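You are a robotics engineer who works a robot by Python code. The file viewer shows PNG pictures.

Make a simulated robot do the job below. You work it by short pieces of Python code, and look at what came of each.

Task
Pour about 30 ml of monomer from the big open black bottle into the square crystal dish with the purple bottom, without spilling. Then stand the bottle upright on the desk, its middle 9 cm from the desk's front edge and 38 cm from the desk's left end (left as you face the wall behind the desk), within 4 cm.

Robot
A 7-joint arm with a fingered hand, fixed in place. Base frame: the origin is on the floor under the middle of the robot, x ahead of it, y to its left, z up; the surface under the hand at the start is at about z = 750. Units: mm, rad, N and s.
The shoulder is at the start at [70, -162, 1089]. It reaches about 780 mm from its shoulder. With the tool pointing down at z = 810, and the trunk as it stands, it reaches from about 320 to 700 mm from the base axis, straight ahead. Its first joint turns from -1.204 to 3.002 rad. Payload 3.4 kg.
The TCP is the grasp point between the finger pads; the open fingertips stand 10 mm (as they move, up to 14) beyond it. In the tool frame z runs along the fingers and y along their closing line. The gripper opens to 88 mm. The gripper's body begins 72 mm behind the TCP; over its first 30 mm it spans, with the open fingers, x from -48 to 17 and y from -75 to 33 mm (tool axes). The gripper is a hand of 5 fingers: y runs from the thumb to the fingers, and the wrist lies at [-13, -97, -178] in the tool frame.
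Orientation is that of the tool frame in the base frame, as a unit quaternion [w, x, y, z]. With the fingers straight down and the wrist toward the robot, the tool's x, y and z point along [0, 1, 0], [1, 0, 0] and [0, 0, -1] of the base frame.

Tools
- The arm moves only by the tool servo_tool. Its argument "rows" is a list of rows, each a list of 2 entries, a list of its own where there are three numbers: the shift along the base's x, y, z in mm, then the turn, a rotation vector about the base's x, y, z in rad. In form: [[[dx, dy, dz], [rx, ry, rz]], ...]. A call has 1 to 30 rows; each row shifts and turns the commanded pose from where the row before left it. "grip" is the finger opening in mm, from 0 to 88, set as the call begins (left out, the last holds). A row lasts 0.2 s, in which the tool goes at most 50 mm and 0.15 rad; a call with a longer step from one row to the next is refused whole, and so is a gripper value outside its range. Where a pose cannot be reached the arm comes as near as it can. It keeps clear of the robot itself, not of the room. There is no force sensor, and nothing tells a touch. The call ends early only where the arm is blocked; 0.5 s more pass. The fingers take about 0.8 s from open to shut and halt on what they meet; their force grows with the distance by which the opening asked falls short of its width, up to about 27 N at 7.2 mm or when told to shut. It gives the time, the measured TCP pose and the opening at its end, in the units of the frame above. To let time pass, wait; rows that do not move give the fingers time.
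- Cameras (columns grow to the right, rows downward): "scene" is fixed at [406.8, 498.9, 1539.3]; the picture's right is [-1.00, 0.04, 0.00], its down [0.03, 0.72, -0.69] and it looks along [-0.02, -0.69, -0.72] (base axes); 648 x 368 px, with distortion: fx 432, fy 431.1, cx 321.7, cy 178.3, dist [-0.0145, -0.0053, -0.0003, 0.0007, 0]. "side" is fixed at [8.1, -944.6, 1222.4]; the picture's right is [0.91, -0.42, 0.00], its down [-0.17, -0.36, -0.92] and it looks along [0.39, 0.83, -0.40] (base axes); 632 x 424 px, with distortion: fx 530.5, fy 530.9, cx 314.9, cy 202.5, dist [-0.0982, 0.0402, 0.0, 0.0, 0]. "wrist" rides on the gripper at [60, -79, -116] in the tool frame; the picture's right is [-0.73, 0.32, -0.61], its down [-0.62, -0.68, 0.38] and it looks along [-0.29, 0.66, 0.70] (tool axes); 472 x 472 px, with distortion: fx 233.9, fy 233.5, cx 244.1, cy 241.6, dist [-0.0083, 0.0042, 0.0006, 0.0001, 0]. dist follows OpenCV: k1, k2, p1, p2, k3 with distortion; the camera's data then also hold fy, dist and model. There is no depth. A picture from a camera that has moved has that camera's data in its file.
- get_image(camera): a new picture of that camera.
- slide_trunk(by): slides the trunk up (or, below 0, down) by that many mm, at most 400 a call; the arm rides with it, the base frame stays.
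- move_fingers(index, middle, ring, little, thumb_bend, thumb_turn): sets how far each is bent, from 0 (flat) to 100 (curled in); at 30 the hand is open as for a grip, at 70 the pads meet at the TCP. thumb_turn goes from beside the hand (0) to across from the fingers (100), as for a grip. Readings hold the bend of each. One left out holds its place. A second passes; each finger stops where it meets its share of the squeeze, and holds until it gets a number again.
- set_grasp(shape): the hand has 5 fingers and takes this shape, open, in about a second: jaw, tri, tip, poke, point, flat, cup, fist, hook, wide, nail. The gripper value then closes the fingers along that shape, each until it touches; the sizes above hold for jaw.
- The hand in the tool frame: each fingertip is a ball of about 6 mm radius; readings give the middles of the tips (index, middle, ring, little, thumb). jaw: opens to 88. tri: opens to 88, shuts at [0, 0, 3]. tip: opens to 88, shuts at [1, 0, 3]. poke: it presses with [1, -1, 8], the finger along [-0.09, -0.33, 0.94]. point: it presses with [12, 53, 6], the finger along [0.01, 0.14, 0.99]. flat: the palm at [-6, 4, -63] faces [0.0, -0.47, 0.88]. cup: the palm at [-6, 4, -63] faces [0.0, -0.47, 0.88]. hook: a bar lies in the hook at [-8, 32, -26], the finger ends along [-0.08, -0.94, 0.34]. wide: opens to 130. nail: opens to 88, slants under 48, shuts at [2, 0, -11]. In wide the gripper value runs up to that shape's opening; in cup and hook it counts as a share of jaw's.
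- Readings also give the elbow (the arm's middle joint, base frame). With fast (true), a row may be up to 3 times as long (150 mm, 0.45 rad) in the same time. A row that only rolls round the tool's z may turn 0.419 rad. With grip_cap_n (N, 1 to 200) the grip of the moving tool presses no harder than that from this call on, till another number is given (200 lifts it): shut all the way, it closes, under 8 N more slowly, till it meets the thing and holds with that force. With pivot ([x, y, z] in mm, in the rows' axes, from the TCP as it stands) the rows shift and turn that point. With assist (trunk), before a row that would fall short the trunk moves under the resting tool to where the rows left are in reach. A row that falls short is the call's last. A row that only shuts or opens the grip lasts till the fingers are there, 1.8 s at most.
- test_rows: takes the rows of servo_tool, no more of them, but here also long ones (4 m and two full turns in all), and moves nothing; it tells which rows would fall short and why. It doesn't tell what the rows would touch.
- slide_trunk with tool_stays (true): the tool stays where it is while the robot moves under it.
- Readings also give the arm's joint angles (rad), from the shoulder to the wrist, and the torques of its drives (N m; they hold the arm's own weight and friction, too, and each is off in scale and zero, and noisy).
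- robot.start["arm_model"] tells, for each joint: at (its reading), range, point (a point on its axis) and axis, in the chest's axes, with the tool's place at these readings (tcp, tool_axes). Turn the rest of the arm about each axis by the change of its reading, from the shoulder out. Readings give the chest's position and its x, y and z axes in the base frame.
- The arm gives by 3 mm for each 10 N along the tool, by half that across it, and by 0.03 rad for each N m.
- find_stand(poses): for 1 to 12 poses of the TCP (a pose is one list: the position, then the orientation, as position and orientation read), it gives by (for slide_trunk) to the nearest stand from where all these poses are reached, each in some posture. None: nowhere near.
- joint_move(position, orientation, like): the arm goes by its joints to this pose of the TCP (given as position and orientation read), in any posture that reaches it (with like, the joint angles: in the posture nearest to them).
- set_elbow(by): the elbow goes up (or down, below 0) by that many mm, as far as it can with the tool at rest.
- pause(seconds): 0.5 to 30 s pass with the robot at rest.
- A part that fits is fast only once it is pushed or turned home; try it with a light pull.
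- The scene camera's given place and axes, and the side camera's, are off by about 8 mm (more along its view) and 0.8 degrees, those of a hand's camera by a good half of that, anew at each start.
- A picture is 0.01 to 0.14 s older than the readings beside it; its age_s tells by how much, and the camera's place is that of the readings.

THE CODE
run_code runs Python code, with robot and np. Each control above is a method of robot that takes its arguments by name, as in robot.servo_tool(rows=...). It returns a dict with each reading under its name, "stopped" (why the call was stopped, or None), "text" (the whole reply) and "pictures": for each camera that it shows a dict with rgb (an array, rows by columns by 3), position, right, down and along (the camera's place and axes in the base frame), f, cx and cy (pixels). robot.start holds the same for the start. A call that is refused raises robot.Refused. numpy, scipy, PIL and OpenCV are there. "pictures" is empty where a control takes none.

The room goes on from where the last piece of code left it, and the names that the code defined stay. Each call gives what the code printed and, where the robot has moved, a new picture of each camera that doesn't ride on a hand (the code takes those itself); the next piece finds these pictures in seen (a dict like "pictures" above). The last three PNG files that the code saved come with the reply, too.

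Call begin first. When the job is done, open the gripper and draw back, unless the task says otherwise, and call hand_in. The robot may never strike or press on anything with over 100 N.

Request:
begin()

```text
The code runs in /workdir/runs/start0.
time: 0.0
position: [542.3, -88.4, 1026.0]
orientation: [-0.001, 0.708, 0.706, 0.0]
finger_gap: 87.7
shape: jaw
bend: [30.0, 30.0, 30.0, 30.0, 30.0, 97.0]
fingertips: [[5.1, 49.0, 1.8], [-8.6, 49.8, 3.4], [-22.7, 50.2, 0.2], [-36.2, 48.2, -16.1], [0.0, -50.6, 0.4]]
joint angles: [1.934, 0.658, -1.658, 1.826, -1.857, 1.381, -1.936]
joint torques: [10.87, -2.42, 5.4, -0.21, -0.54, -0.02, -0.13]
elbow: [315.3, -325.7, 1181.9]
trunk travel left (down, up): [-575.0, 365.0]
chest position: [0.6, -1.2, 1089.7]
chest axes: [[1.0, 0.0002, -0.0009], [-0.0002, 1.0, 0.0015], [0.0009, -0.0015, 1.0]]
at 0 s; pictures: scene, side
```

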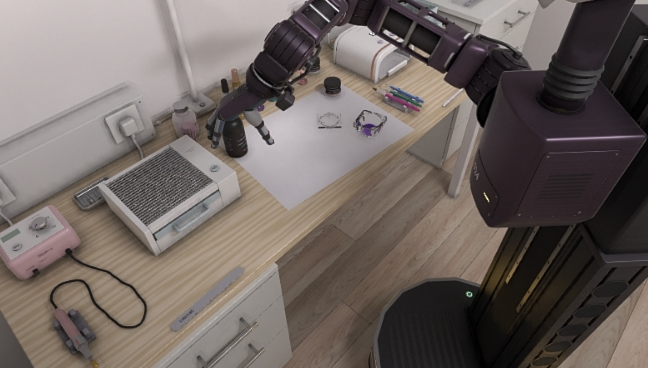

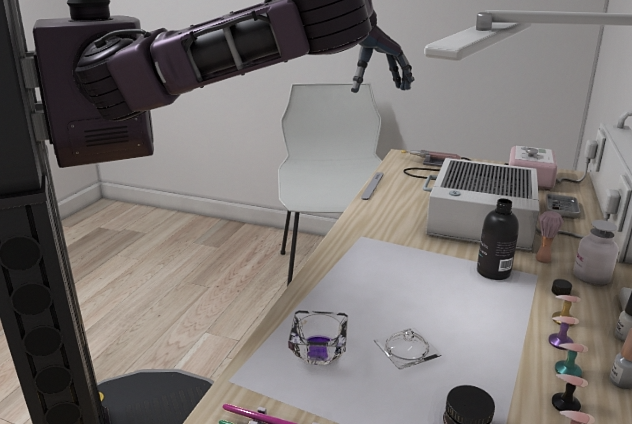

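```python
from PIL import Image
import cv2, json
print(robot.start.keys())
print(robot.start['arm_model'])
print(robot.start['text'])
def save(p,name,scale=2,crop=None):
    im=Image.fromarray(np.asarray(p['rgb']).astype(np.uint8))
    if crop: im=im.crop(crop)
    im=im.resize((int(im.width*scale),int(im.height*scale)),Image.LANCZOS); im.save(name)
P0=robot.start['pictures']
for k,v in P0.items(): print(k,{a:b for a,b in v.items() if a!='rgb'})
w=robot.get_image(camera='wrist')
print(w.keys()); 
W0=w['pictures']['wrist']
print({a:b for a,b in W0.items() if a!='rgb'})
save(P0['scene'],'scene.png',2.5);save(P0['side'],'side.png',2.5);save(W0,'wrist.png',2)
```

```text
dict_keys(['stopped', 'text', 'time', 'position', 'orientation', 'finger_gap', 'shape', 'bend', 'fingertips', 'joint angles', 'joint torques', 'elbow', 'trunk travel left (down, up)', 'chest position', 'chest axes', 'pictures', 'arm_model'])
{'at': [1.9347, 0.65799, -1.65789, 1.82614, -1.85738, 1.38108, -1.93505], 'range': [[-1.15192, 2.96706], [-0.40143, 2.56563], [-2.56563, 2.56563], [0.03491, 2.51327], [-2.86234, 2.86234], [-1.41372, 1.41372], [-3.00197, 3.00197]], 'point': [[69.0, -93.5, 0.2], [69.0, -160.0, 0.3], [137.5, -216.7, 26.5], [314.5, -326.4, 91.6], [372.1, -260.9, 105.3], [442.1, -98.1, 115.8], [475.2, -98.2, 71.9]], 'axis': [[0.0, -1.0, 0.0015], [0.3567, -0.0014, -0.9342], [0.7391, -0.6112, 0.2831], [-0.3057, 0.0702, 0.9495], [0.394, 0.9172, 0.059], [-0.745, 0.3563, -0.5639], [0.6029, -0.0022, -0.7978]], 'slides': [False, False, False, False, False, False, False], 'tcp': [539.2, -85.9, -61.9], 'tool_axes': [[0.0014, 1.0, -0.0017], [1.0, -0.0014, 0.0013], [0.0013, -0.0017, -1.0]]}
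time: 0.0
position: [542.3, -88.4, 1026.0]
orientation: [-0.001, 0.708, 0.706, 0.0]
finger_gap: 87.7
shape: jaw
bend: [30.0, 30.0, 30.0, 30.0, 30.0, 97.0]
fingertips: [[5.1, 49.0, 1.8], [-8.6, 49.8, 3.4], [-22.7, 50.2, 0.2], [-36.2, 48.2, -16.1], [0.0, -50.6, 0.4]]
joint angles: [1.934, 0.658, -1.658, 1.826, -1.857, 1.381, -1.936]
joint torques: [10.87, -2.42, 5.4, -0.21, -0.54, -0.02, -0.13]
elbow: [315.3, -325.7, 1181.9]
trunk travel left (down, up): [-575.0, 365.0]
chest position: [0.6, -1.2, 1089.7]
chest axes: [[1.0, 0.0002, -0.0009], [-0.0002, 1.0, 0.0015], [0.0009, -0.0015, 1.0]]
scene {'position': array([ 406.8,  498.9, 1539.3]), 'right': array([-0.9994,  0.0357,  0.    ]), 'down': array([ 0.0258,  0.7226, -0.6907]), 'along': array([-0.0246, -0.6903, -0.7231]), 'f': 432.0, 'cx': 321.7, 'cy': 178.3, 'fy': 431.1, 'dist': array([-0.0145, -0.0053, -0.0003,  0.0007,  0.    ]), 'model': 'radial', 'age_s': 0.095}
wrist {'position': array([ 462.7,  -29. , 1142. ]), 'right': array([ 0.3224, -0.7272,  0.6061]), 'down': array([-0.6834, -0.6218, -0.3825]), 'along': array([ 0.655 , -0.2909, -0.6975]), 'f': 233.9, 'cx': 244.1, 'cy': 241.6, 'fy': 233.5, 'dist': array([-0.0083,  0.0042,  0.0006,  0.0001,  0.    ]), 'model': 'radial', 'age_s': 0.088}
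side {'position': array([   8.1, -944.6, 1222.4]), 'right': array([ 0.9061, -0.423 ,  0.    ]), 'down': array([-0.1681, -0.36  , -0.9177]), 'along': array([ 0.3882,  0.8315, -0.3973]), 'f': 530.5, 'cx': 314.9, 'cy': 202.5, 'fy': 530.9, 'dist': array([-0.0982,  0.0402,  0.    ,  0.    ,  0.    ]), 'model': 'radial', 'age_s': 0.067}
dict_keys(['stopped', 'text', 'taken', 'pictures'])
{'position': array([ 462.7,  -29. , 1142. ]), 'right': array([ 0.3224, -0.7272,  0.6061]), 'down': array([-0.6834, -0.6218, -0.3825]), 'along': array([ 0.655 , -0.2909, -0.6975]), 'f': 233.9, 'cx': 244.1, 'cy': 241.6, 'fy': 233.5, 'dist': array([-0.0083,  0.0042,  0.0006,  0.0001,  0.    ]), 'model': 'radial', 'age_s': 0.088}
at 0 s; pictures: scene.png, side.png, wrist.png
```

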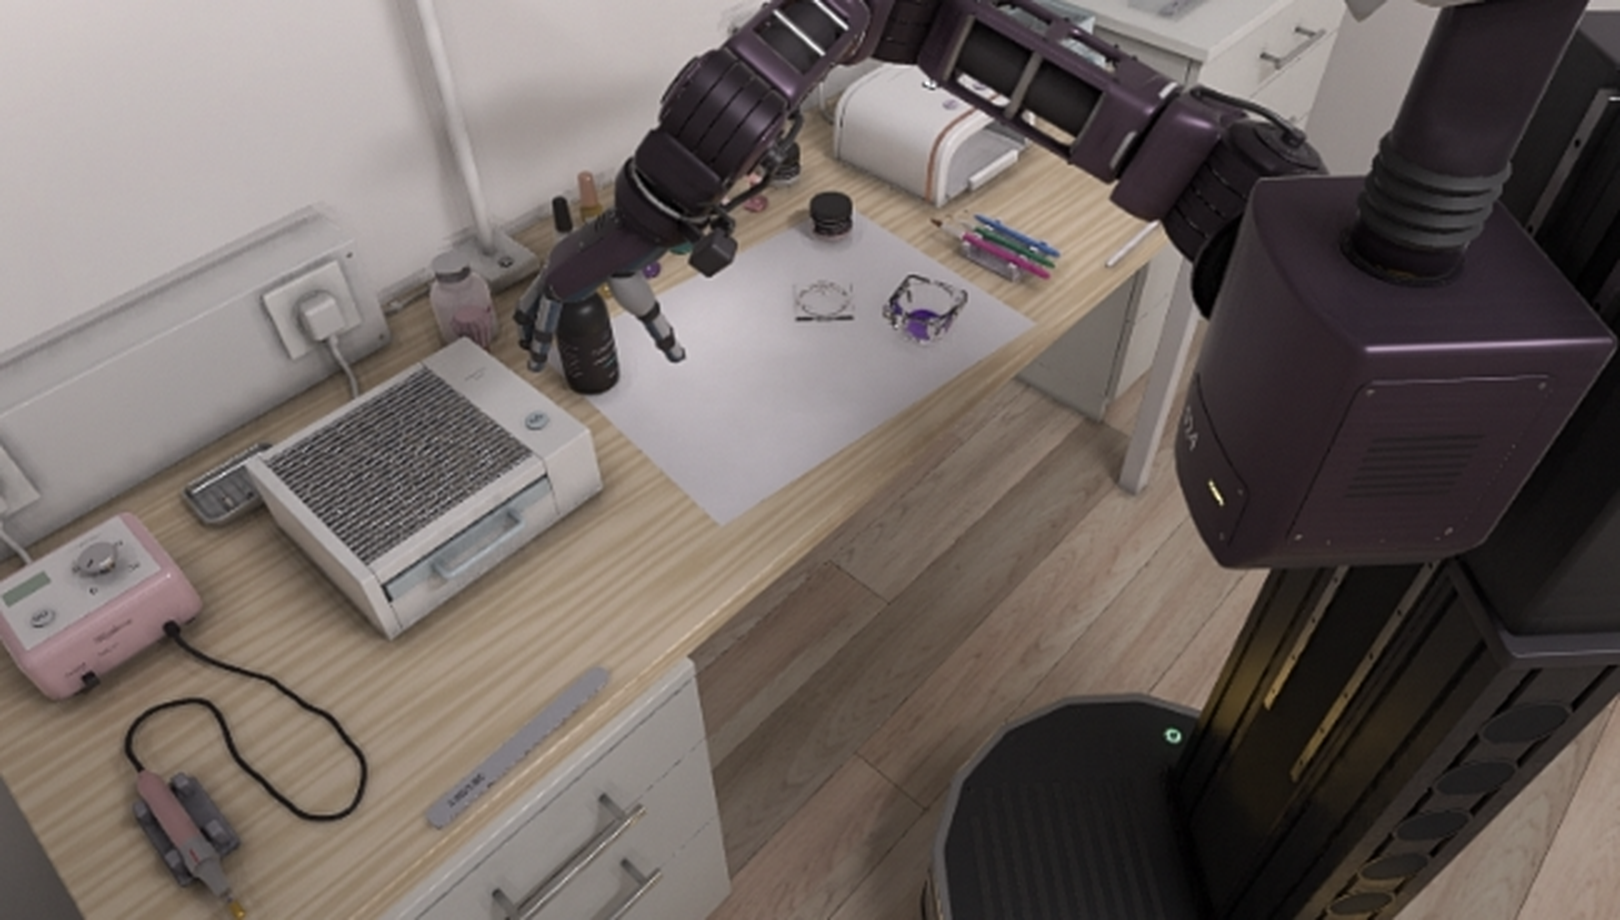

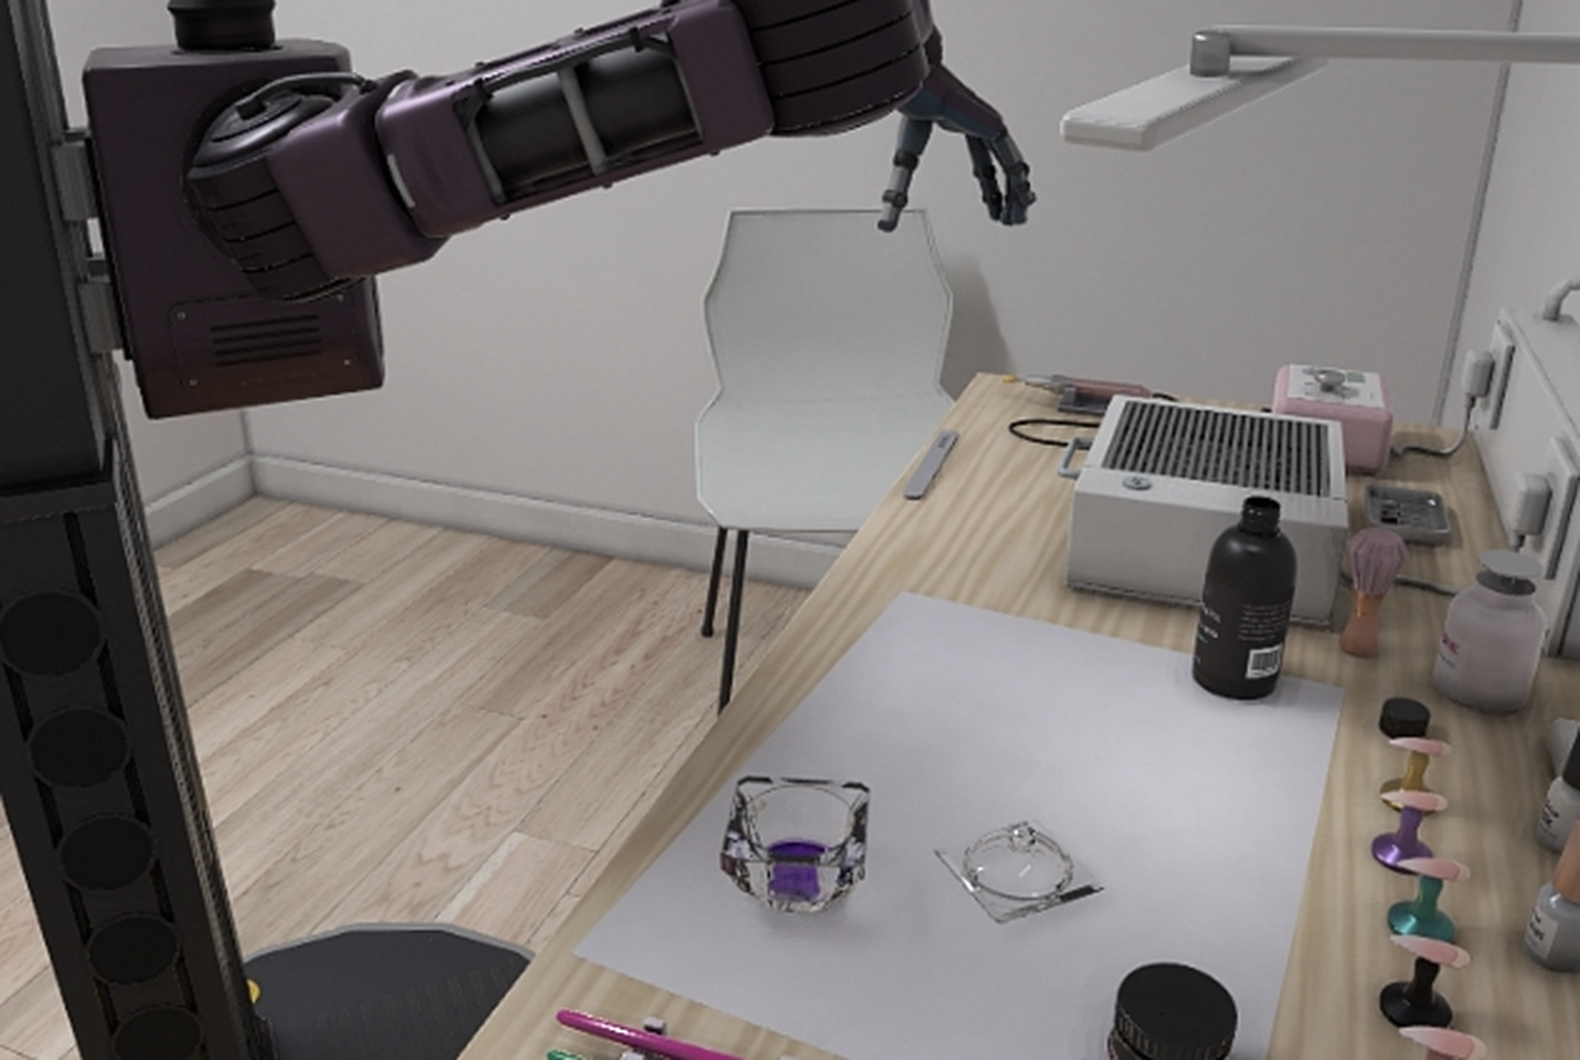

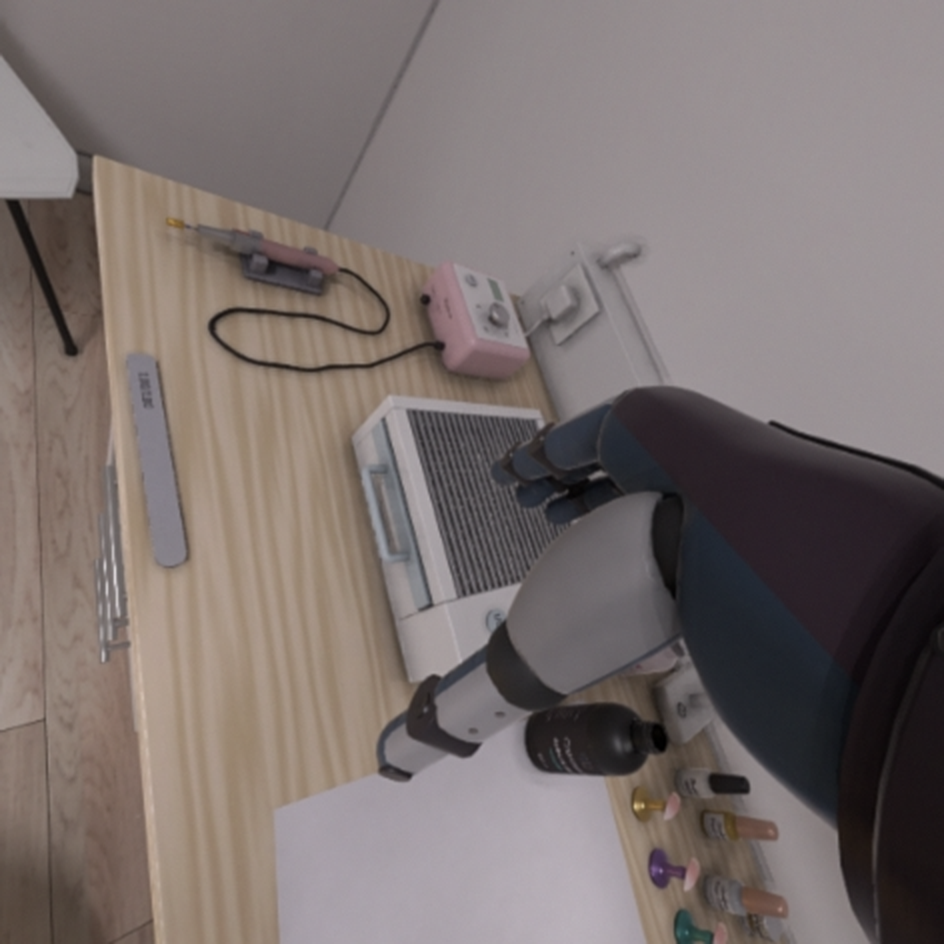

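```python
from scipy.spatial.transform import Rotation as Rot
from scipy.optimize import least_squares
np.set_printoptions(precision=3,suppress=True,linewidth=150)
def K(p): return np.array([[p['f'],0,p['cx']],[0,p['fy'],p['cy']],[0,0,1.]])
def Rc(p): return np.array([p['right'],p['down'],p['along']]).T
def ray(p,uv):
    n=cv2.undistortPoints(np.array([[uv]],float),K(p),np.array(p['dist'],float))[0,0]
    d=Rc(p)@np.array([n[0],n[1],1]); return np.array(p['position'],float),d/np.linalg.norm(d)
def onz(p,uv,z):
    o,d=ray(p,uv); return o+d*(z-o[2])/d[2]
def proj(p,X):
    X=np.atleast_2d(np.array(X,float)); c=(X-p['position'])@Rc(p)
    return cv2.projectPoints(c,np.zeros(3),np.zeros(3),K(p),np.array(p['dist'],float))[0][:,0]
def tri(obs):
    A=np.zeros((3,3));b=np.zeros(3);rs=[ray(p,uv) for p,uv in obs]
    for o,d in rs:
        M=np.eye(3)-np.outer(d,d);A+=M;b+=M@o
    X=np.linalg.solve(A,b)
    return X,[round(float(np.linalg.norm(np.cross(X-o,d))),1) for o,d in rs]
def u(x,y,s,off=(0,0)): return ((x+0.5)/s-0.5+off[0],(y+0.5)/s-0.5+off[1])
S0,D0=P0['scene'],P0['side']
print('mat FL',tri([(S0,u(723,524,2.5)),(D0,u(905,591,2.5)),(W0,u(275,808,2))]))
print('mat FR',tri([(S0,u(1035,323,2.5)),(D0,u(574,954,2.5))]))
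print('desk FL',tri([(D0,u(976,374,2.5)),(W0,u(94,155,2))]))
print('bottle mouth',tri([(D0,u(1261,503,2.5)),(W0,u(659,738,2))]))
print('file tip',tri([(S0,u(603,672,2.5)),(D0,u(912,498,2.5)),(W0,u(172,566,2))]))
print('button',tri([(S0,u(537,420,2.5)),(D0,u(1136,482,2.5))]))
print('jar top',tri([(S0,u(831,204,2.5)),(D0,u(1176,997,2.5))]))
print('dish top',tri([(S0,u(929,297,2.5)),(D0,u(797,815,2.5))]))
for nm,p,pts in [('scene',S0,[u(390,918,2.5),u(690,650,2.5),u(1010,372,2.5),u(1150,256,2.5),u(0,775,2.5),u(85,915,2.5)]),('wrist',W0,[u(94,155,2),u(113,430,2),u(155,940,2),u(330,232,2),u(430,268,2)]),('side',D0,[u(976,374,2.5),u(720,712,2.5),u(460,1058,2.5),u(1470,430,2.5)])]:
    print(nm,[onz(p,q,750).round() for q in pts])
save(D0,'a.png',8,(270,290,450,390)); save(S0,'b.png',8,(300,90,420,160)); save(D0,'c.png',8,(450,185,570,295))
```

```text
mat FL (array([ 469.805, -153.105,  754.975]), [9.0, 7.0, 3.6])
mat FR (array([ 121.291, -432.8  ,  756.828]), [6.8, 6.8])
desk FL (array([818.456, 283.925, 757.74 ]), [1.8, 1.8])
bottle mouth (array([ 614.643, -366.572,  885.744]), [2.2, 2.2])
file tip (array([565.762,   1.78 , 754.997]), [7.5, 6.8, 0.7])
button (array([ 633.431, -217.094,  839.614]), [6.0, 6.0])
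jar top (array([ 340.668, -619.54 ,  798.249]), [6.2, 6.2])
dish top (array([ 245.226, -430.618,  800.995]), [7.4, 7.4])
scene [array([694., 202., 750.]), array([487., -17., 750.]), array([ 154., -358.,  750.]), array([ -51., -561.,  750.]), array([1029.,   83.,  750.]), array([916., 195., 750.])]
wrist [array([823., 290., 750.]), array([625.,  97., 750.]), array([ 399., -128.,  750.]), array([977., 136., 750.]), array([1074.,   29.,  750.])]
side [array([835., 306., 750.]), array([ 284., -246.,  750.]), array([  61., -473.,  750.]), array([1215.,  -76.,  750.])]
at 0 s; pictures: a.png, b.png, c.png
```

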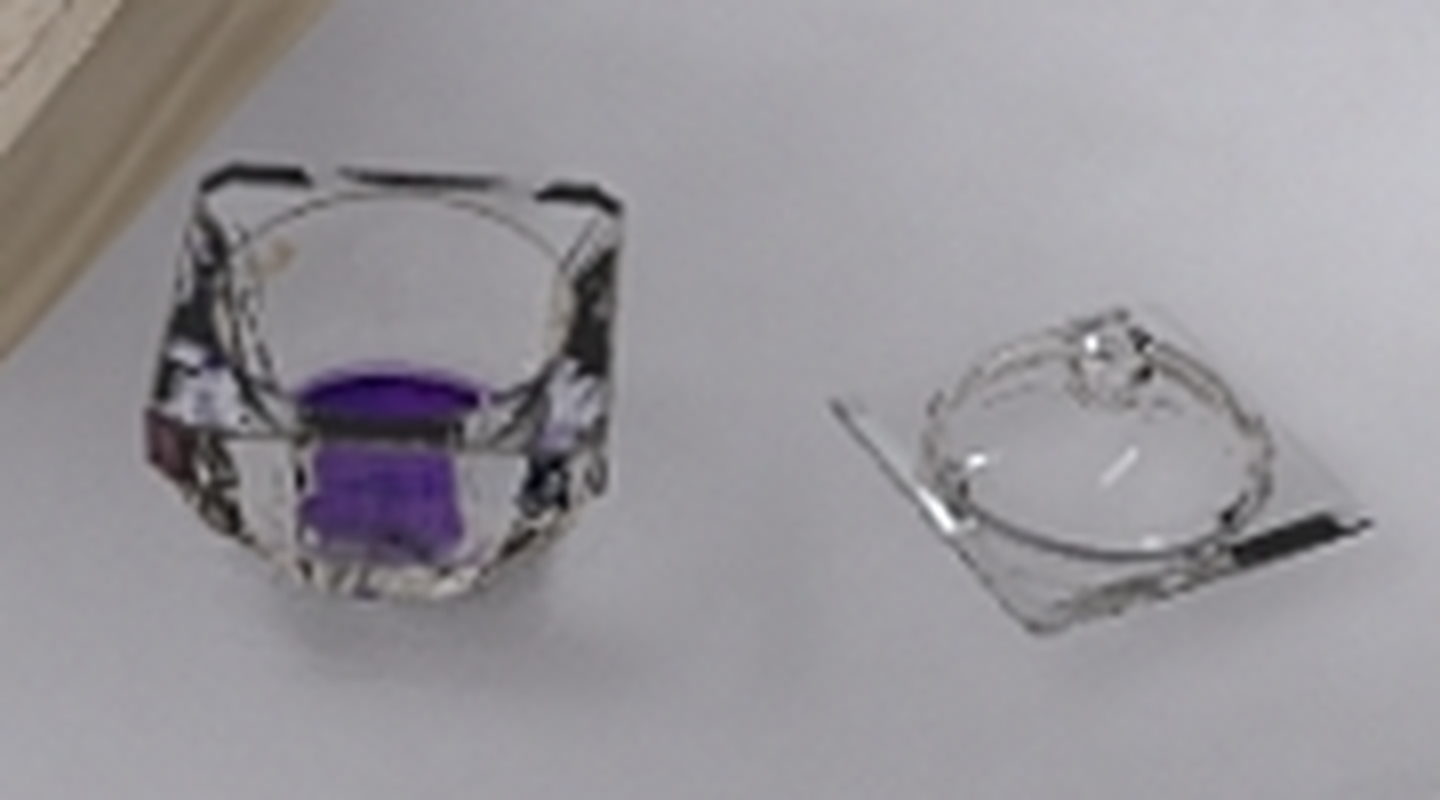

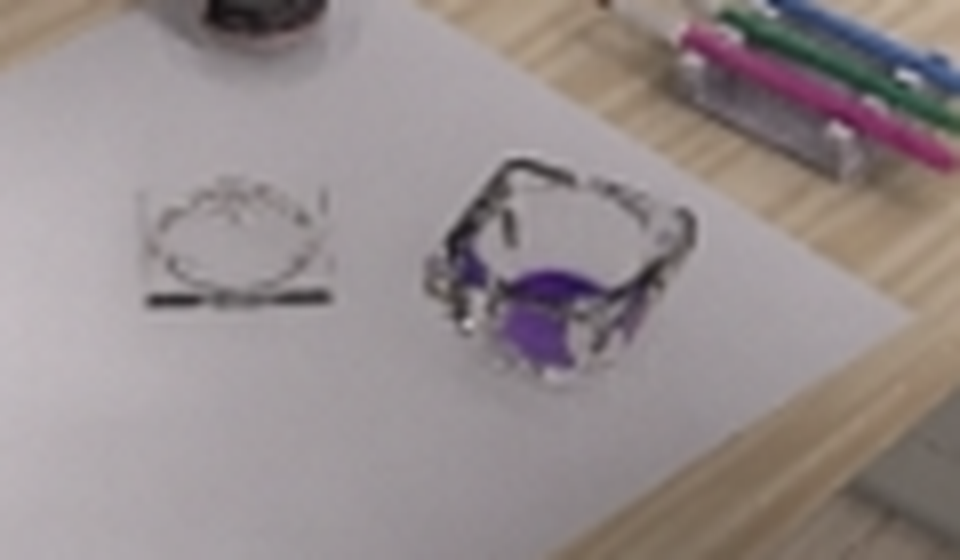

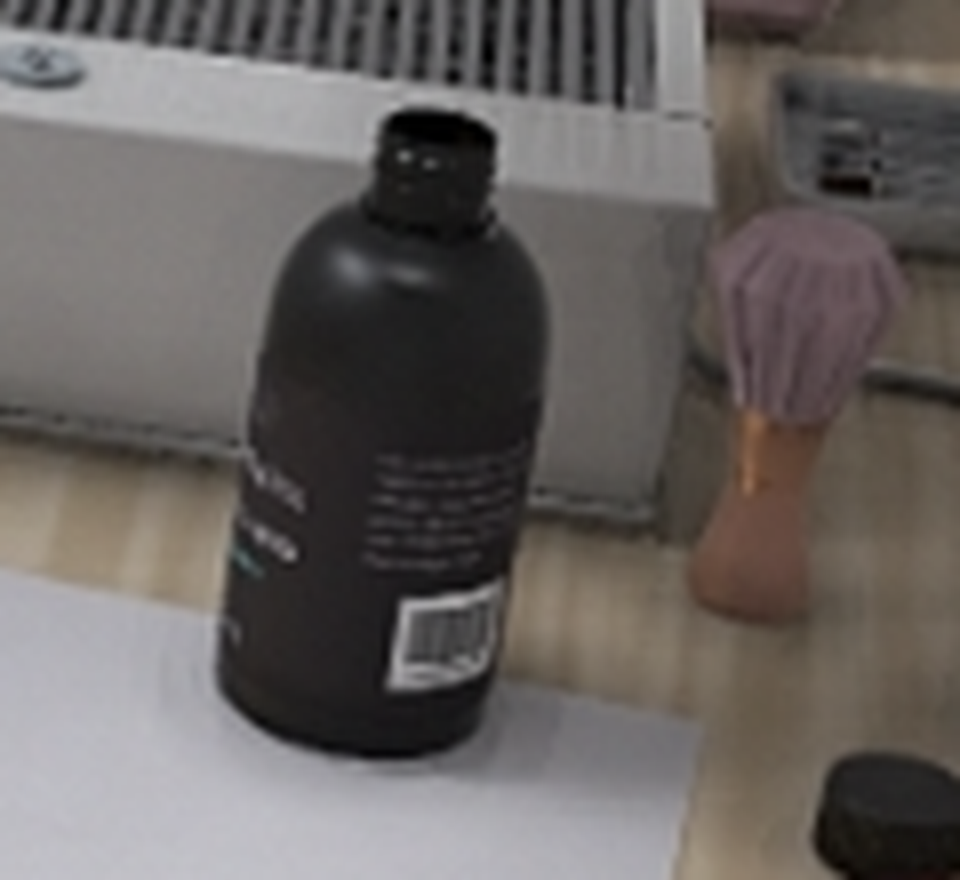

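```python
AM=robot.start['arm_model']
q_at=np.array(AM['at']);PT=np.array(AM['point']);AX=np.array(AM['axis']);AX/=np.linalg.norm(AX,axis=1)[:,None]
RNG=np.array(AM['range'])
T_ax=np.array(AM['tool_axes']).T
def fk(q,chest=(0.6,-1.2,1089.7)):
    R=np.eye(3);t=np.zeros(3);pts=[]
    for i in range(7):
        pts.append(R@PT[i]+t)
        Ri=Rot.from_rotvec(AX[i]*(q[i]-q_at[i])).as_matrix()
        t=R@(PT[i]-Ri@PT[i])+t;R=R@Ri
    c=np.array(chest)
    return R@np.array(AM['tcp'])+t+c, R@T_ax, np.array(pts)+c
def q2R(q): return Rot.from_quat([q[1],q[2],q[3],q[0]]).as_matrix()
def R2q(R):
    q=Rot.from_matrix(R).as_quat(); return [float(q[3]),float(q[0]),float(q[1]),float(q[2])]
print(fk(robot.start['joint angles']))
base=onz(S0,u(487,250,2.5),775);print('lamp base',base)
print([ (z,onz(S0,u(422,0,2.5),z).round()) for z in (950,1000,1050,1100)])
for nm,pt in [('pivot',(1210,50)),('arm right',(1578,47)),('head near L',(1063,125)),('head near R',(1148,135)),('head far',(1325,62))]:
    o,d=ray(D0,u(*pt,2.5)); print(nm,[(o+d*s).round() for s in (500,600,700,800,900,1000)])
save(S0,'a.png',5,(130,0,400,170))
```

```text
(array([ 539.721,  -87.132, 1027.41 ]), array([[ 0.001,  1.   ,  0.   ],
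       [ 1.   , -0.001, -0.002],
       [-0.002,  0.   , -1.   ]]), array([[  69.6  ,  -94.7  , 1089.9  ],
       [  69.6  , -161.2  , 1090.   ],
       [ 138.118, -217.901, 1116.152],
       [ 315.163, -327.603, 1181.125],
       [ 372.785, -262.113, 1194.779],
       [ 442.821,  -99.325, 1205.22 ],
       [ 475.874,  -99.42 , 1161.284]]))
lamp base [ 746.958 -567.463  775.   ]
[(950, array([ 841., -859.,  950.])), (1000, array([ 804., -744., 1000.])), (1050, array([ 768., -629., 1050.])), (1100, array([ 731., -514., 1100.]))]
pivot [array([ 343., -574., 1189.]), array([ 409., -500., 1182.]), array([ 476., -426., 1175.]), array([ 543., -352., 1168.]), array([ 610., -278., 1162.]), array([ 677., -204., 1155.])]
arm right [array([ 419., -661., 1196.]), array([ 501., -604., 1190.]), array([ 583., -547., 1185.]), array([ 665., -490., 1179.]), array([ 747., -434., 1174.]), array([ 829., -377., 1169.])]
head near L [array([ 303., -546., 1161.]), array([ 362., -466., 1149.]), array([ 421., -386., 1137.]), array([ 480., -306., 1125.]), array([ 539., -227., 1112.]), array([ 599., -147., 1100.])]
head near R [array([ 327., -565., 1159.]), array([ 391., -489., 1146.]), array([ 454., -413., 1134.]), array([ 518., -337., 1121.]), array([ 582., -261., 1108.]), array([ 646., -185., 1096.])]
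head far [array([ 370., -601., 1186.]), array([ 442., -533., 1179.]), array([ 515., -464., 1172.]), array([ 587., -396., 1165.]), array([ 660., -327., 1158.]), array([ 732., -258., 1151.])]
at 0 s; pictures: a.png
```

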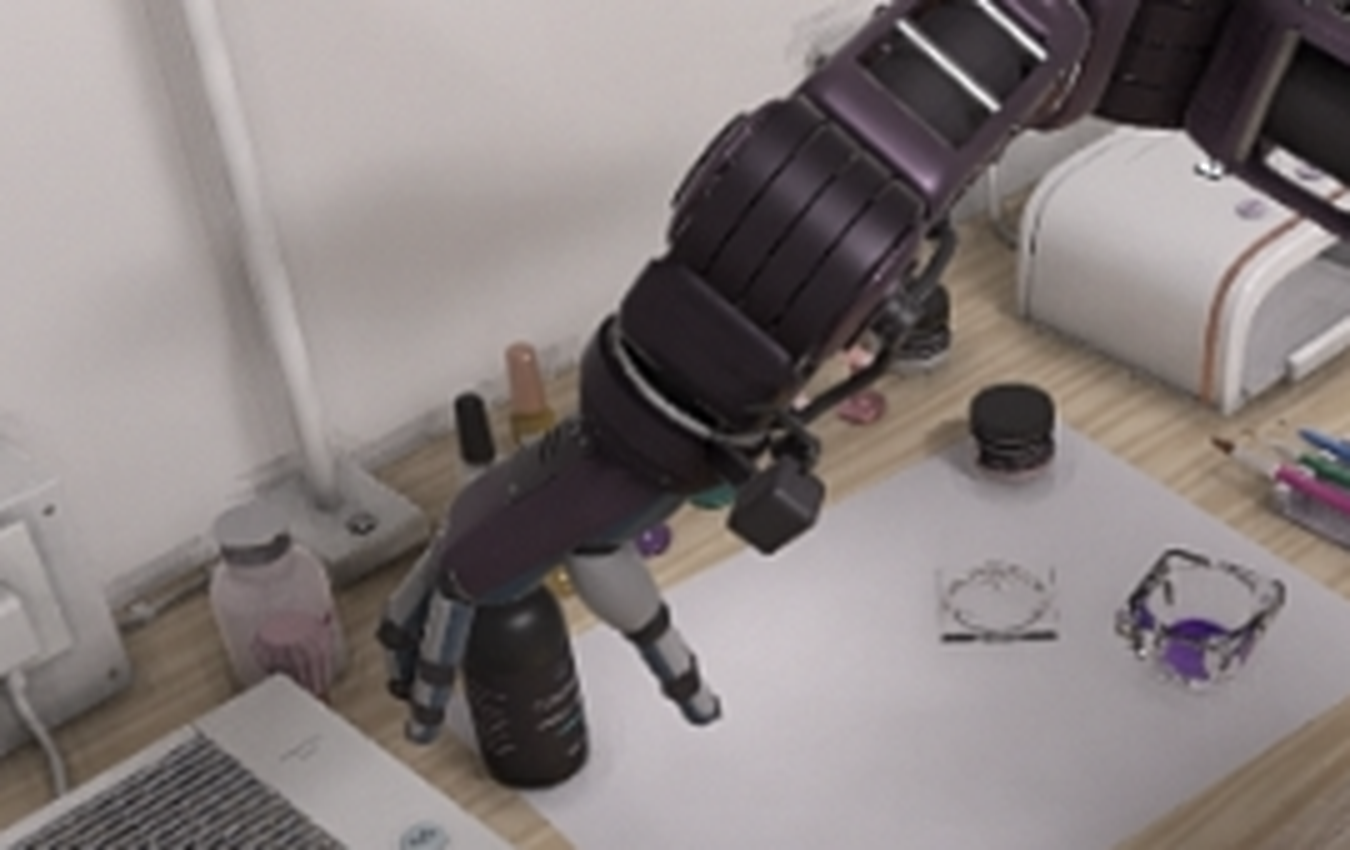

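```python
F_T=np.array([0,0.603,0.798]);N_T=np.array([0,0.798,-0.603])
def Rside(yaw,pitch=0,roll=0):
    # f direction yaw/pitch(deg, down positive); roll>0 = pronation (tool x goes left)
    y,p=np.radians(yaw),np.radians(pitch)
    f=np.array([np.cos(y)*np.cos(p),np.sin(y)*np.cos(p),-np.sin(p)])
    n=np.array([np.sin(y),-np.cos(y),0]); x=np.cross(n,f)
    B=np.array([x,n,f]).T; T=np.array([[1,0,0],N_T/np.linalg.norm(N_T),F_T/np.linalg.norm(F_T)]).T
    return Rot.from_rotvec(-f*np.radians(roll)).as_matrix()@B@T.T
def ik(p,R,q0,cz=1089.7,w=0.5):
    def res(q):
        a,b,_=fk(q,(0.6,-1.2,cz))
        return np.r_[a-p,300*Rot.from_matrix(b@R.T).as_rotvec(),w*(q-q0)]
    r=least_squares(res,np.clip(q0,RNG[:,0]+.021,RNG[:,1]-.021),bounds=(RNG[:,0]+.02,RNG[:,1]-.02),max_nfev=60)
    return r.x,np.linalg.norm(r.fun[:6])
def sols(p,R,cz=1089.7,n=25,seed=0):
    rs=np.random.RandomState(seed);out=[]
    for i in range(n):
        q,e=ik(np.array(p,float),R,rs.uniform(RNG[:,0],RNG[:,1]),cz)
        if e<1: out.append(q)
    return out
def margin(q): return np.min(np.minimum(q-RNG[:,0],RNG[:,1]-q))
print(Rside(0,53,90))
import time;t=time.time()
for yaw in (-45,-25):
  for cz in (1090,1000):
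    print(yaw,cz)
    for q in sorted(sols((615,-367,825),Rside(yaw),cz,16),key=lambda q:-margin(q))[:6]:
        print('  ',q.round(2),fk(q,(0.6,-1.2,cz))[2][3].round(),round(margin(q),2))
print(time.time()-t)
```

```text
[[ 0.     1.    -0.001]
 [ 1.    -0.     0.   ]
 [ 0.    -0.001 -1.   ]]
-45 1090
   [ 0.34  0.39 -0.25  1.36  2.05  0.93 -0.05] [ 191. -272.  827.] 0.48
   [ 0.38 -0.07  0.42  1.36  1.61  0.4  -0.27] [ 208. -151.  813.] 0.33
   [ 0.52 -0.27  0.79  1.36  1.04  0.13 -0.01] [237. -98. 837.] 0.13
   [ 0.6   0.71 -0.95  1.36 -0.72 -1.29 -2.88] [ 223. -346.  894.] 0.12
   [ 0.55 -0.3   0.86  1.36 -2.44 -0.09 -2.87] [243. -91. 842.] 0.1
   [ 0.34  0.04  0.25  1.36 -1.41 -0.54  2.9 ] [ 198. -181.  808.] 0.1
-45 1000
   [ 0.36  0.3  -0.04  1.62  2.23  0.91 -0.52] [ 201. -252.  735.] 0.5
   [ 0.38  0.09  0.19  1.63  2.17  0.72 -0.72] [ 210. -196.  726.] 0.49
   [ 0.47 -0.16  0.5   1.63 -0.95 -0.46  2.1 ] [ 231. -126.  738.] 0.24
   [ 0.54 -0.27  0.65  1.63  2.29  0.34 -1.28] [245. -96. 753.] 0.13
   [ 1.71 -0.23  2.55  1.63  0.86 -1.01 -1.26] [ 374. -106. 1020.] 0.02
   [ 0.49  0.68 -0.55  1.62 -0.7  -1.25  2.98] [ 209. -344.  792.] 0.02
-25 1090
   [ 0.27  0.65 -0.37  1.41  2.16  0.63  0.14] [ 164. -340.  855.] 0.7
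   [ 0.26  0.17  0.31  1.41 -0.56 -0.17  2.19] [ 174. -221.  804.] 0.57
   [ 0.25  0.18  0.29  1.41  2.51  0.18 -0.85] [ 172. -226.  805.] 0.35
   [ 0.34 -0.    0.56  1.41 -2.57  0.17 -2.31] [ 195. -176.  807.] 0.29
   [ 0.45 -0.14  0.81  1.41  0.96 -0.33  0.21] [ 222. -138.  821.] 0.26
   [ 0.44  0.84 -0.79  1.41 -0.88 -0.84 -2.77] [ 183. -378.  899.] 0.23
-25 1000
   [ 0.29  0.26  0.25  1.68 -0.25 -0.49  1.97] [ 182. -247.  724.] 0.66
   [ 0.41 -0.02  0.56  1.68  0.17 -0.48  1.18] [ 216. -170.  727.] 0.38
   [ 1.64  0.99 -2.39  1.68 -0.36 -1.25 -2.33] [ 258. -408.  993.] 0.16
   [ 0.64 -0.26  0.94  1.68  0.49 -0.61  0.48] [ 264. -104.  765.] 0.14
   [ 0.73  1.07 -1.08  1.68 -0.55 -1.01 -2.87] [ 193. -420.  882.] 0.13
   [ 0.68 -0.29  1.01  1.68  0.52 -0.63  0.4 ] [271. -97. 774.] 0.11
8.148918867111206
at 0 s; pictures: none, as the robot has not moved
```

```python
ST=dict(robot.start)
VIEWS=[(W0,np.array(ST['position']),q2R(ST['orientation']))]
def upd(r,quiet=False):
    global ST
    ST=r
    if not quiet or r['stopped']: print('t',r['time'],'pos',r['position'],'stop',r['stopped'],'gap',r['finger_gap'],'\n  q',r['joint angles'],'elbow',r['elbow'],'chest z',r['chest position'][2])
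    return r
def cur(): return np.array(ST['position'],float),q2R(ST['orientation'])
def mkrows(p,R,step=25,astep=0.08,frm=None,smooth=True):
    p0,R0=frm if frm else cur()
    d=np.array(p,float)-p0; rv=Rot.from_matrix(R@R0.T).as_rotvec()
    n=max(1,int(np.ceil(max(np.linalg.norm(d)/step,np.linalg.norm(rv)/astep))))
    w=np.ones(n)
    if smooth and n>=2: w=np.r_[0.33,0.67,np.ones(n-2),0.67,0.33]
    w=w/w.sum()
    return [[(d*k).tolist(),(rv*k).tolist()] for k in w]
def run(rows,quiet=False,**kw):
    for i in range(0,len(rows),30):
        r=upd(robot.servo_tool(rows=rows[i:i+30],**kw),quiet)
        if r['stopped']: print(r['text']); break
    return r
def move(p,R=None,step=25,astep=0.08,quiet=False,**kw):
    if R is None: R=cur()[1]
    return run(mkrows(p,R,step,astep),quiet,**kw)
def test(p,R,frm=None):
    r=robot.test_rows(rows=mkrows(p,R,45,0.14,frm,False)); print(r['text']); return r
def wrist(name='w.png',s=2):
    p=robot.get_image(camera='wrist')['pictures']['wrist']; VIEWS.append((p,)+cur())
    if name: save(p,name,s)
    print('view',len(VIEWS)-1); return p
upd(robot.set_elbow(by=-100))
r=test((520,-150,1000),Rside(-35,15,30)); print(r.keys())
```

```text
t 0.8 pos [542.1, -88.4, 1026.1] stop None gap 87.7 
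  q [1.899, 0.661, -1.614, 1.827, -1.876, 1.407, -1.941] elbow [317.4, -330.1, 1172.0] chest z 1090.1
would fall short: row 10, 11, 12 (row 10: joint 3, 6 at its end (1 is at the shoulder); short by 7.0 mm and 0.14 rad; the last pose is in reach with the trunk moved by 100.0 mm; with assist the robot looks for a place from which the rows are in reach)
fingertips at the last pose, as now bent (base frame): [[531.0, -195.0, 1014.0], [525.0, -200.0, 1002.0], [516.0, -204.0, 992.0], [496.0, -206.0, 989.0], [511.0, -101.0, 988.0]]
dict_keys(['stopped', 'text', 'would fall short', 'fingertips at the last pose, as now bent (base frame)', 'pictures'])
at 1 s; pictures: scene, side
```

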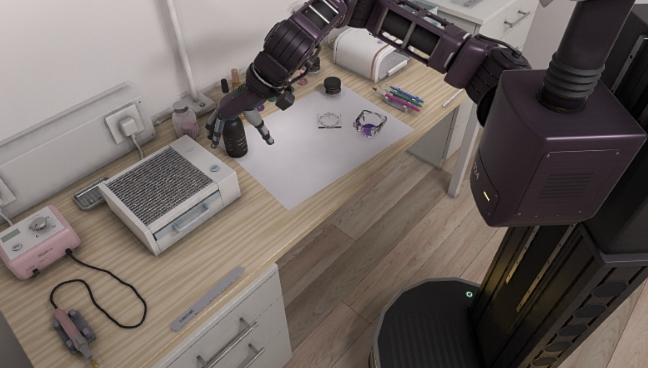

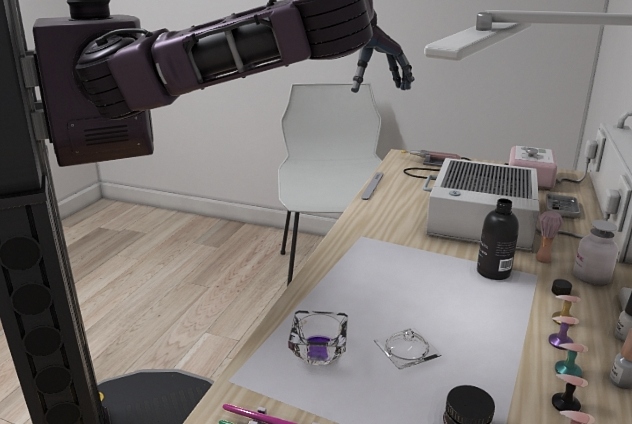

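```python
KX=[np.array([[0,-a[2],a[1]],[a[2],0,-a[0]],[-a[1],a[0],0]]) for a in AX];KX2=[k@k for k in KX];TCP0=np.array(AM['tcp'])
def fkj(q,cz):
    R=np.eye(3);t=np.array([0.6,-1.2,cz]);pts=np.zeros((7,3));ax=np.zeros((7,3))
    for i in range(7):
        pts[i]=R@PT[i]+t;ax[i]=R@AX[i];a=q[i]-q_at[i]
        Ri=np.eye(3)+np.sin(a)*KX[i]+(1-np.cos(a))*KX2[i]
        t=R@(PT[i]-Ri@PT[i])+t;R=R@Ri
    p=R@TCP0+t
    return p,R@T_ax,pts,np.r_[np.cross(ax,p-pts).T,300*ax.T]
def ik2(p,R,q,cz,it=40):
    q=np.array(q,float)
    for k in range(it):
        a,b,pts,J=fkj(q,cz)
        e=np.r_[p-a,300*cv2.Rodrigues(R@b.T)[0][:,0]]
        if np.linalg.norm(e)<0.3: break
        dq=J.T@np.linalg.solve(J@J.T+100*np.eye(6),e); m=np.abs(dq).max()
        q=np.clip(q+dq*min(1,0.4/m),RNG[:,0]+.02,RNG[:,1]-.02)
    return q,np.linalg.norm(e),pts
def desk(P):
    d=np.array(P)[...,:2]-[820,287]; return np.stack([d@[-.7071,-.7071],d@[.7071,-.7071]],-1)
def Rpour(h,psi,th):
    # tilt toward yaw h; f yaw when upright = h+psi
    hh=np.radians(h); ax=np.array([-np.sin(hh),np.cos(hh),0])
    return Rot.from_rotvec(ax*np.radians(th)).as_matrix()@Rside(h+psi)
def best(p,R,cz,n=14,ok=lambda q,pts:True):
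    rs=np.random.RandomState(1);b=None
    for i in range(n):
        q0=np.array([rs.uniform(-.3,1.8),rs.uniform(0,1.5),rs.uniform(-1.5,.8),1.7,rs.uniform(-2.8,2.8),rs.uniform(-1,1),rs.uniform(-2.8,2.8)])
        q,e,pts=ik2(p,R,q0,cz)
        if e<1 and ok(q,pts) and (b is None or margin(q)>margin(b[0])): b=(q,pts)
    return b
okf=lambda q,pts: pts[3][2]>900 and q[1]>0.05
t=time.time()
for h,psi in [(-135,60),(-135,90),(-110,45),(-110,70),(-90,30),(-90,50),(-70,20),(-45,0),(-45,-30),(0,-45),(45,-90),(45,-60),(20,-70)]:
  for cz in (1200,1330):
    s=''
    for th in (30,60,90):
        R=Rpour(h,psi,th); p=np.array([245,-431,840.])-70*R[:,0]
        b=best(p,R,cz,ok=okf)
        s+=' | '+('none' if b is None else f"{margin(b[0]):.2f} q6={b[0][5]:.2f} el{b[1][3].round().astype(int)}")
    print(h,psi,cz,s)
print(time.time()-t)
```

```text
-135 60 1200  | 0.03 q6=-1.38 el[ -41 -267  930] | 0.17 q6=-1.24 el[ -58 -272  940] | 0.32 q6=-1.01 el[ -86 -275  957]
-135 60 1330  | none | 0.02 q6=-1.39 el[  54 -321 1065] | 0.59 q6=-0.64 el[ -53 -220 1051]
-135 90 1200  | 0.46 q6=0.69 el[ -66 -190  923] | 0.52 q6=0.76 el[ -66 -203  924] | 0.51 q6=0.90 el[ -70 -237  934]
-135 90 1330  | none | 0.18 q6=-1.23 el[  76 -214 1025] | 0.32 q6=1.09 el[  18 -219 1030]
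-110 45 1200  | 0.49 q6=0.93 el[ -94 -216  942] | 0.31 q6=1.06 el[-102 -313  992] | 0.18 q6=-1.17 el[  78 -468 1156]
-110 45 1330  | 0.51 q6=-0.81 el[ -16 -197 1034] | 0.58 q6=-0.79 el[ -60 -279 1074] | 0.59 q6=-0.82 el[   3 -415 1164]
-110 70 1200  | 0.46 q6=0.41 el[-102 -191  944] | 0.33 q6=-1.08 el[ -60 -380 1023] | 0.30 q6=-1.06 el[ -44 -417 1066]
-110 70 1330  | 0.52 q6=0.89 el[  15 -211 1029] | 0.66 q6=-0.73 el[ -44 -259 1059] | 0.58 q6=-0.82 el[ -46 -336 1101]
-90 30 1200  | 0.38 q6=1.03 el[-109 -280  976] | 0.20 q6=-1.13 el[ -58 -415 1076] | 0.18 q6=-0.66 el[  71 -470 1226]
-90 30 1330  | 0.56 q6=-0.85 el[ -44 -245 1054] | 0.51 q6=-0.90 el[ -33 -374 1129] | 0.63 q6=-0.64 el[  82 -456 1235]
-90 50 1200  | 0.38 q6=-0.24 el[-126 -200  963] | 0.31 q6=-1.11 el[  -5 -445 1100] | 0.33 q6=-1.01 el[  73 -471 1178]
-90 50 1330  | 0.60 q6=0.63 el[ -41 -229 1048] | 0.58 q6=-0.77 el[ -36 -366 1122] | 0.51 q6=-0.90 el[  58 -439 1192]
-70 20 1200  | 0.27 q6=-1.08 el[ -95 -361 1029] | 0.23 q6=-1.12 el[  62 -469 1161] | 0.24 q6=-0.30 el[  31 -465 1250]
-70 20 1330  | 0.57 q6=-0.59 el[ -69 -241 1065] | 0.52 q6=-0.80 el[ -20 -409 1166] | 0.66 q6=-0.33 el[  82 -464 1265]
-45 0 1200  | 0.16 q6=0.92 el[-117 -353 1043] | 0.20 q6=-1.05 el[  58 -471 1190] | 0.25 q6=0.39 el[ 110 -456 1289]
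-45 0 1330  | 0.52 q6=0.32 el[ -80 -208 1062] | 0.44 q6=-0.97 el[  84 -446 1208] | 0.51 q6=0.58 el[  58 -465 1269]
-45 -30 1200  | 0.05 q6=-1.27 el[ -96 -219  945] | none | none
-45 -30 1330  | 0.12 q6=1.30 el[ -25 -265 1053] | 0.03 q6=-1.39 el[ 197 -403 1183] | 0.15 q6=1.26 el[ 136 -448 1233]
0 -45 1200  | 0.19 q6=0.90 el[-130 -325 1028] | 0.10 q6=1.09 el[-149 -317 1045] | none
0 -45 1330  | 0.57 q6=0.61 el[ -71 -237 1064] | 0.45 q6=-0.63 el[-108 -216 1082] | none
45 -90 1200  | 0.42 q6=0.69 el[-111 -234  958] | 0.35 q6=0.54 el[-132 -220  972] | 0.20 q6=-0.61 el[-157 -252 1008]
45 -90 1330  | none | 0.50 q6=0.92 el[ -33 -231 1046] | 0.56 q6=0.75 el[ -79 -224 1065]
45 -60 1200  | 0.51 q6=0.64 el[ -92 -218  942] | 0.19 q6=-0.10 el[-155 -273 1018] | 0.21 q6=-0.57 el[-156 -259 1011]
45 -60 1330  | 0.41 q6=1.00 el[   2 -306 1064] | 0.49 q6=-0.53 el[ -51 -211 1049] | 0.43 q6=-0.22 el[-110 -237 1089]
20 -70 1200  | 0.39 q6=0.52 el[-124 -198  961] | 0.14 q6=1.06 el[-143 -314 1034] | 0.14 q6=-1.27 el[-141 -307 1024]
20 -70 1330  | 0.57 q6=0.82 el[ -34 -222 1044] | 0.19 q6=1.23 el[ -55 -340 1110] | none
7.112683057785034
at 1 s; pictures: none, as the robot has not moved
```

```python
q0=np.array(ST['joint angles'])
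for pt,R,qs in [((530,-100,1060),Rside(-5,0,0),[0.6,0.8,-0.6,1.9,2.0,0.8,0]),((520,-150,1040),Rside(-20,0,0),[0.6,0.8,-0.6,1.9,2.0,0.8,0])]:
    q,e,pts=ik2(np.array(pt,float),R,qs,1090);print(q,e,pts[3])
    for s in np.linspace(0,1,11):
        a,b,pts,_=fkj(q0+s*(q-q0),1090); print('  ',a.round(),pts[5].round(),pts[3].round())
```

```text
[ 0.578  0.451 -0.562  2.388  2.824  1.394 -0.835] 7.562204266811681 [ 245.582 -283.27   865.747]
   [ 540.  -87. 1027.] [ 443. -100. 1205.] [ 317. -328. 1174.]
   [431. -20. 989.] [ 434.  -85. 1181.] [ 329. -323. 1144.]
   [ 320.   19. 1013.] [ 424.  -75. 1160.] [ 337. -318. 1113.]
   [ 241.   23. 1085.] [ 413.  -68. 1142.] [ 340. -313. 1080.]
   [ 213.   -4. 1174.] [ 401.  -65. 1126.] [ 340. -308. 1047.]
   [ 241.  -52. 1249.] [ 389.  -66. 1112.] [ 335. -303. 1013.]
   [ 310. -101. 1287.] [ 377.  -70. 1098.] [ 325. -299.  980.]
   [ 396. -137. 1277.] [ 365.  -77. 1086.] [ 311. -294.  949.]
   [ 474. -149. 1224.] [ 353.  -87. 1073.] [ 293. -290.  918.]
   [ 522. -134. 1145.] [ 341.  -99. 1060.] [ 271. -286.  890.]
   [ 530.  -97. 1063.] [ 328. -112. 1047.] [ 245. -283.  865.]
[ 0.383  0.231 -0.386  2.394  2.536  1.394 -1.028] 0.31816589969880127 [ 207.69  -221.995  819.136]
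   [ 540.  -87. 1027.] [ 443. -100. 1205.] [ 317. -328. 1174.]
   [431. -12. 986.] [ 433.  -77. 1178.] [ 333. -317. 1140.]
   [ 318.   31. 1007.] [ 421.  -60. 1156.] [ 344. -306. 1103.]
   [ 234.   35. 1074.] [ 407.  -49. 1137.] [ 349. -295. 1064.]
   [ 201.    5. 1160.] [ 394.  -44. 1121.] [ 347. -284. 1024.]
   [ 223.  -49. 1233.] [ 381.  -44. 1106.] [ 339. -273.  984.]
   [ 288. -108. 1269.] [ 369.  -50. 1093.] [ 324. -262.  945.]
   [ 373. -155. 1257.] [ 359.  -60. 1078.] [ 304. -252.  908.]
   [ 451. -179. 1202.] [ 348.  -74. 1063.] [ 277. -242.  874.]
   [ 503. -176. 1123.] [ 336.  -91. 1046.] [ 245. -232.  844.]
   [ 520. -150. 1040.] [ 322. -110. 1027.] [ 208. -222.  819.]
at 1 s; pictures: none, as the robot has not moved
```

```python
cz=1230
for pt,R,qs in [((580,-80,1020),Rside(5,10,0),[0.6,0.8,-0.8,1.9,2.0,0.8,0]),((560,-130,1000),Rside(-15,15,0),[0.6,0.8,-0.8,1.9,2.0,0.8,0])]:
    q,e,pts=ik2(np.array(pt,float),R,qs,cz);print(q,e,pts[3])
    for s in np.linspace(0,1,11):
        a,b,pts,_=fkj(q0+s*(q-q0),cz); print('  ',a.round(),pts[5].round(),pts[3].round())
for cz in (1130,1180,1220):
  for yaw in (-15,-30,-45):
    b=best(np.array([615,-367,825.]),Rside(yaw),cz,30,lambda q,pts:pts[3][2]>900 and q[5]>0 and q[4]>0)
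    print(cz,yaw,None if b is None else (b[0].round(2),b[1][3].round()))
```

```text
[ 0.56   0.658 -0.938  1.956  2.747  0.948 -0.326] 0.001154465785414049 [ 221.387 -332.258 1020.553]
   [ 540.  -87. 1167.] [ 443. -100. 1345.] [ 317. -328. 1314.]
   [ 449.  -27. 1122.] [ 448.  -98. 1312.] [ 326. -328. 1282.]
   [ 364.   20. 1139.] [ 451.  -97. 1280.] [ 330. -328. 1249.]
   [ 314.   44. 1199.] [ 451.  -97. 1248.] [ 331. -328. 1216.]
   [ 313.   42. 1271.] [ 449.  -99. 1216.] [ 327. -329. 1183.]
   [ 359.   19. 1325.] [ 444. -101. 1185.] [ 318. -329. 1151.]
   [ 433.  -15. 1337.] [ 437. -104. 1155.] [ 306. -330. 1120.]
   [ 511.  -49. 1300.] [ 427. -109. 1125.] [ 290. -330. 1092.]
   [ 569.  -75. 1223.] [ 415. -114. 1097.] [ 270. -331. 1065.]
   [ 593.  -85. 1122.] [ 401. -120. 1069.] [ 247. -331. 1041.]
   [ 580.  -80. 1020.] [ 384. -127. 1042.] [ 221. -332. 1021.]
[ 0.426  0.562 -0.824  2.022  2.645  1.321 -0.362] 0.007064482841835297 [ 200.095 -308.581  990.416]
   [ 540.  -87. 1167.] [ 443. -100. 1345.] [ 317. -328. 1314.]
   [ 444.  -29. 1118.] [ 447.  -93. 1310.] [ 328. -326. 1279.]
   [ 351.   14. 1130.] [ 447.  -89. 1276.] [ 334. -323. 1243.]
   [ 289.   33. 1188.] [ 445.  -86. 1243.] [ 334. -321. 1206.]
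   [ 277.   25. 1264.] [ 440.  -84. 1211.] [ 330. -319. 1169.]
   [ 315.   -5. 1325.] [ 433.  -84. 1180.] [ 320. -317. 1133.]
   [ 389.  -47. 1346.] [ 423.  -86. 1150.] [ 305. -315. 1099.]
   [ 472.  -90. 1314.] [ 411.  -89. 1120.] [ 285. -313. 1067.]
   [ 540. -123. 1233.] [ 397.  -94. 1092.] [ 261. -312. 1037.]
   [ 573. -137. 1120.] [ 381. -100. 1065.] [ 232. -310. 1012.]
   [ 560. -130. 1000.] [ 362. -108. 1040.] [ 200. -309.  990.]
1130 -15 (array([ 0.33,  0.73, -0.57,  1.2 ,  1.78,  0.5 ,  0.7 ]), array([ 171., -357.,  912.]))
1130 -30 (array([ 0.44,  0.72, -0.79,  1.25,  2.16,  0.9 ,  0.44]), array([ 192., -349.,  916.]))
1130 -45 (array([ 0.54,  0.61, -0.88,  1.19,  2.29,  1.2 ,  0.34]), array([ 221., -321.,  912.]))
1180 -15 (array([ 0.34,  0.55, -0.41,  0.93,  1.19,  0.45,  1.12]), array([ 184., -314.,  936.]))
1180 -30 (array([ 0.3 ,  0.32, -0.08,  0.99,  1.36,  0.49,  0.61]), array([ 185., -256.,  908.]))
1180 -45 (array([ 0.38,  0.22, -0.11,  0.91,  1.53,  0.77,  0.41]), array([ 209., -226.,  911.]))
1220 -15 (array([ 0.5 ,  0.5 , -0.72,  0.56,  1.13,  0.67,  1.41]), array([ 222., -295.,  985.]))
1220 -30 (array([ 0.41,  0.32, -0.22,  0.66,  1.14,  0.63,  0.97]), array([ 214., -252.,  961.]))
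1220 -45 (array([ 0.51,  0.18, -0.1 ,  0.52,  1.23,  0.82,  0.76]), array([ 243., -214.,  969.]))
at 1 s; pictures: none, as the robot has not moved
```

```python
upd(robot.slide_trunk(by=140))
q0=np.array(ST['joint angles']);cz=ST['chest position'][2]
qg,e,pts=ik2(np.array([590,-80,1030.]),Rside(10,12,0),[0.6,0.8,-0.95,1.9,2.5,0.8,0],cz);print(qg,e)
for s in (0.25,0.5,0.75,1.0):
    q=q0+s*(qg-q0);a,b,_,_=fkj(q,cz)
    try:
        upd(robot.joint_move(position=a.tolist(),orientation=R2q(b),like=q.tolist()))
    except robot.Refused as ex:
        print('refused',s,ex);break
    if ST['stopped']: break
wrist()
```

```text
t 3.0 pos [541.3, -90.6, 1164.6] stop None gap 87.7 
  q [1.902, 0.661, -1.613, 1.824, -1.871, 1.408, -1.946] elbow [318.2, -326.0, 1310.1] chest z 1228.3
[ 0.801  0.774 -1.178  1.94   2.842  0.898 -0.19 ] 8.948347936007975
t 5.0 pos [342.7, 25.1, 1166.2] stop None gap 88.0 
  q [1.651, 0.688, -1.555, 1.857, -0.679, 1.253, -1.534] elbow [325.7, -337.2, 1256.8] chest z 1232.7
refused 0.5 it found no way there; nothing moved
view 1
at 5 s; pictures: scene, side, w.png
```

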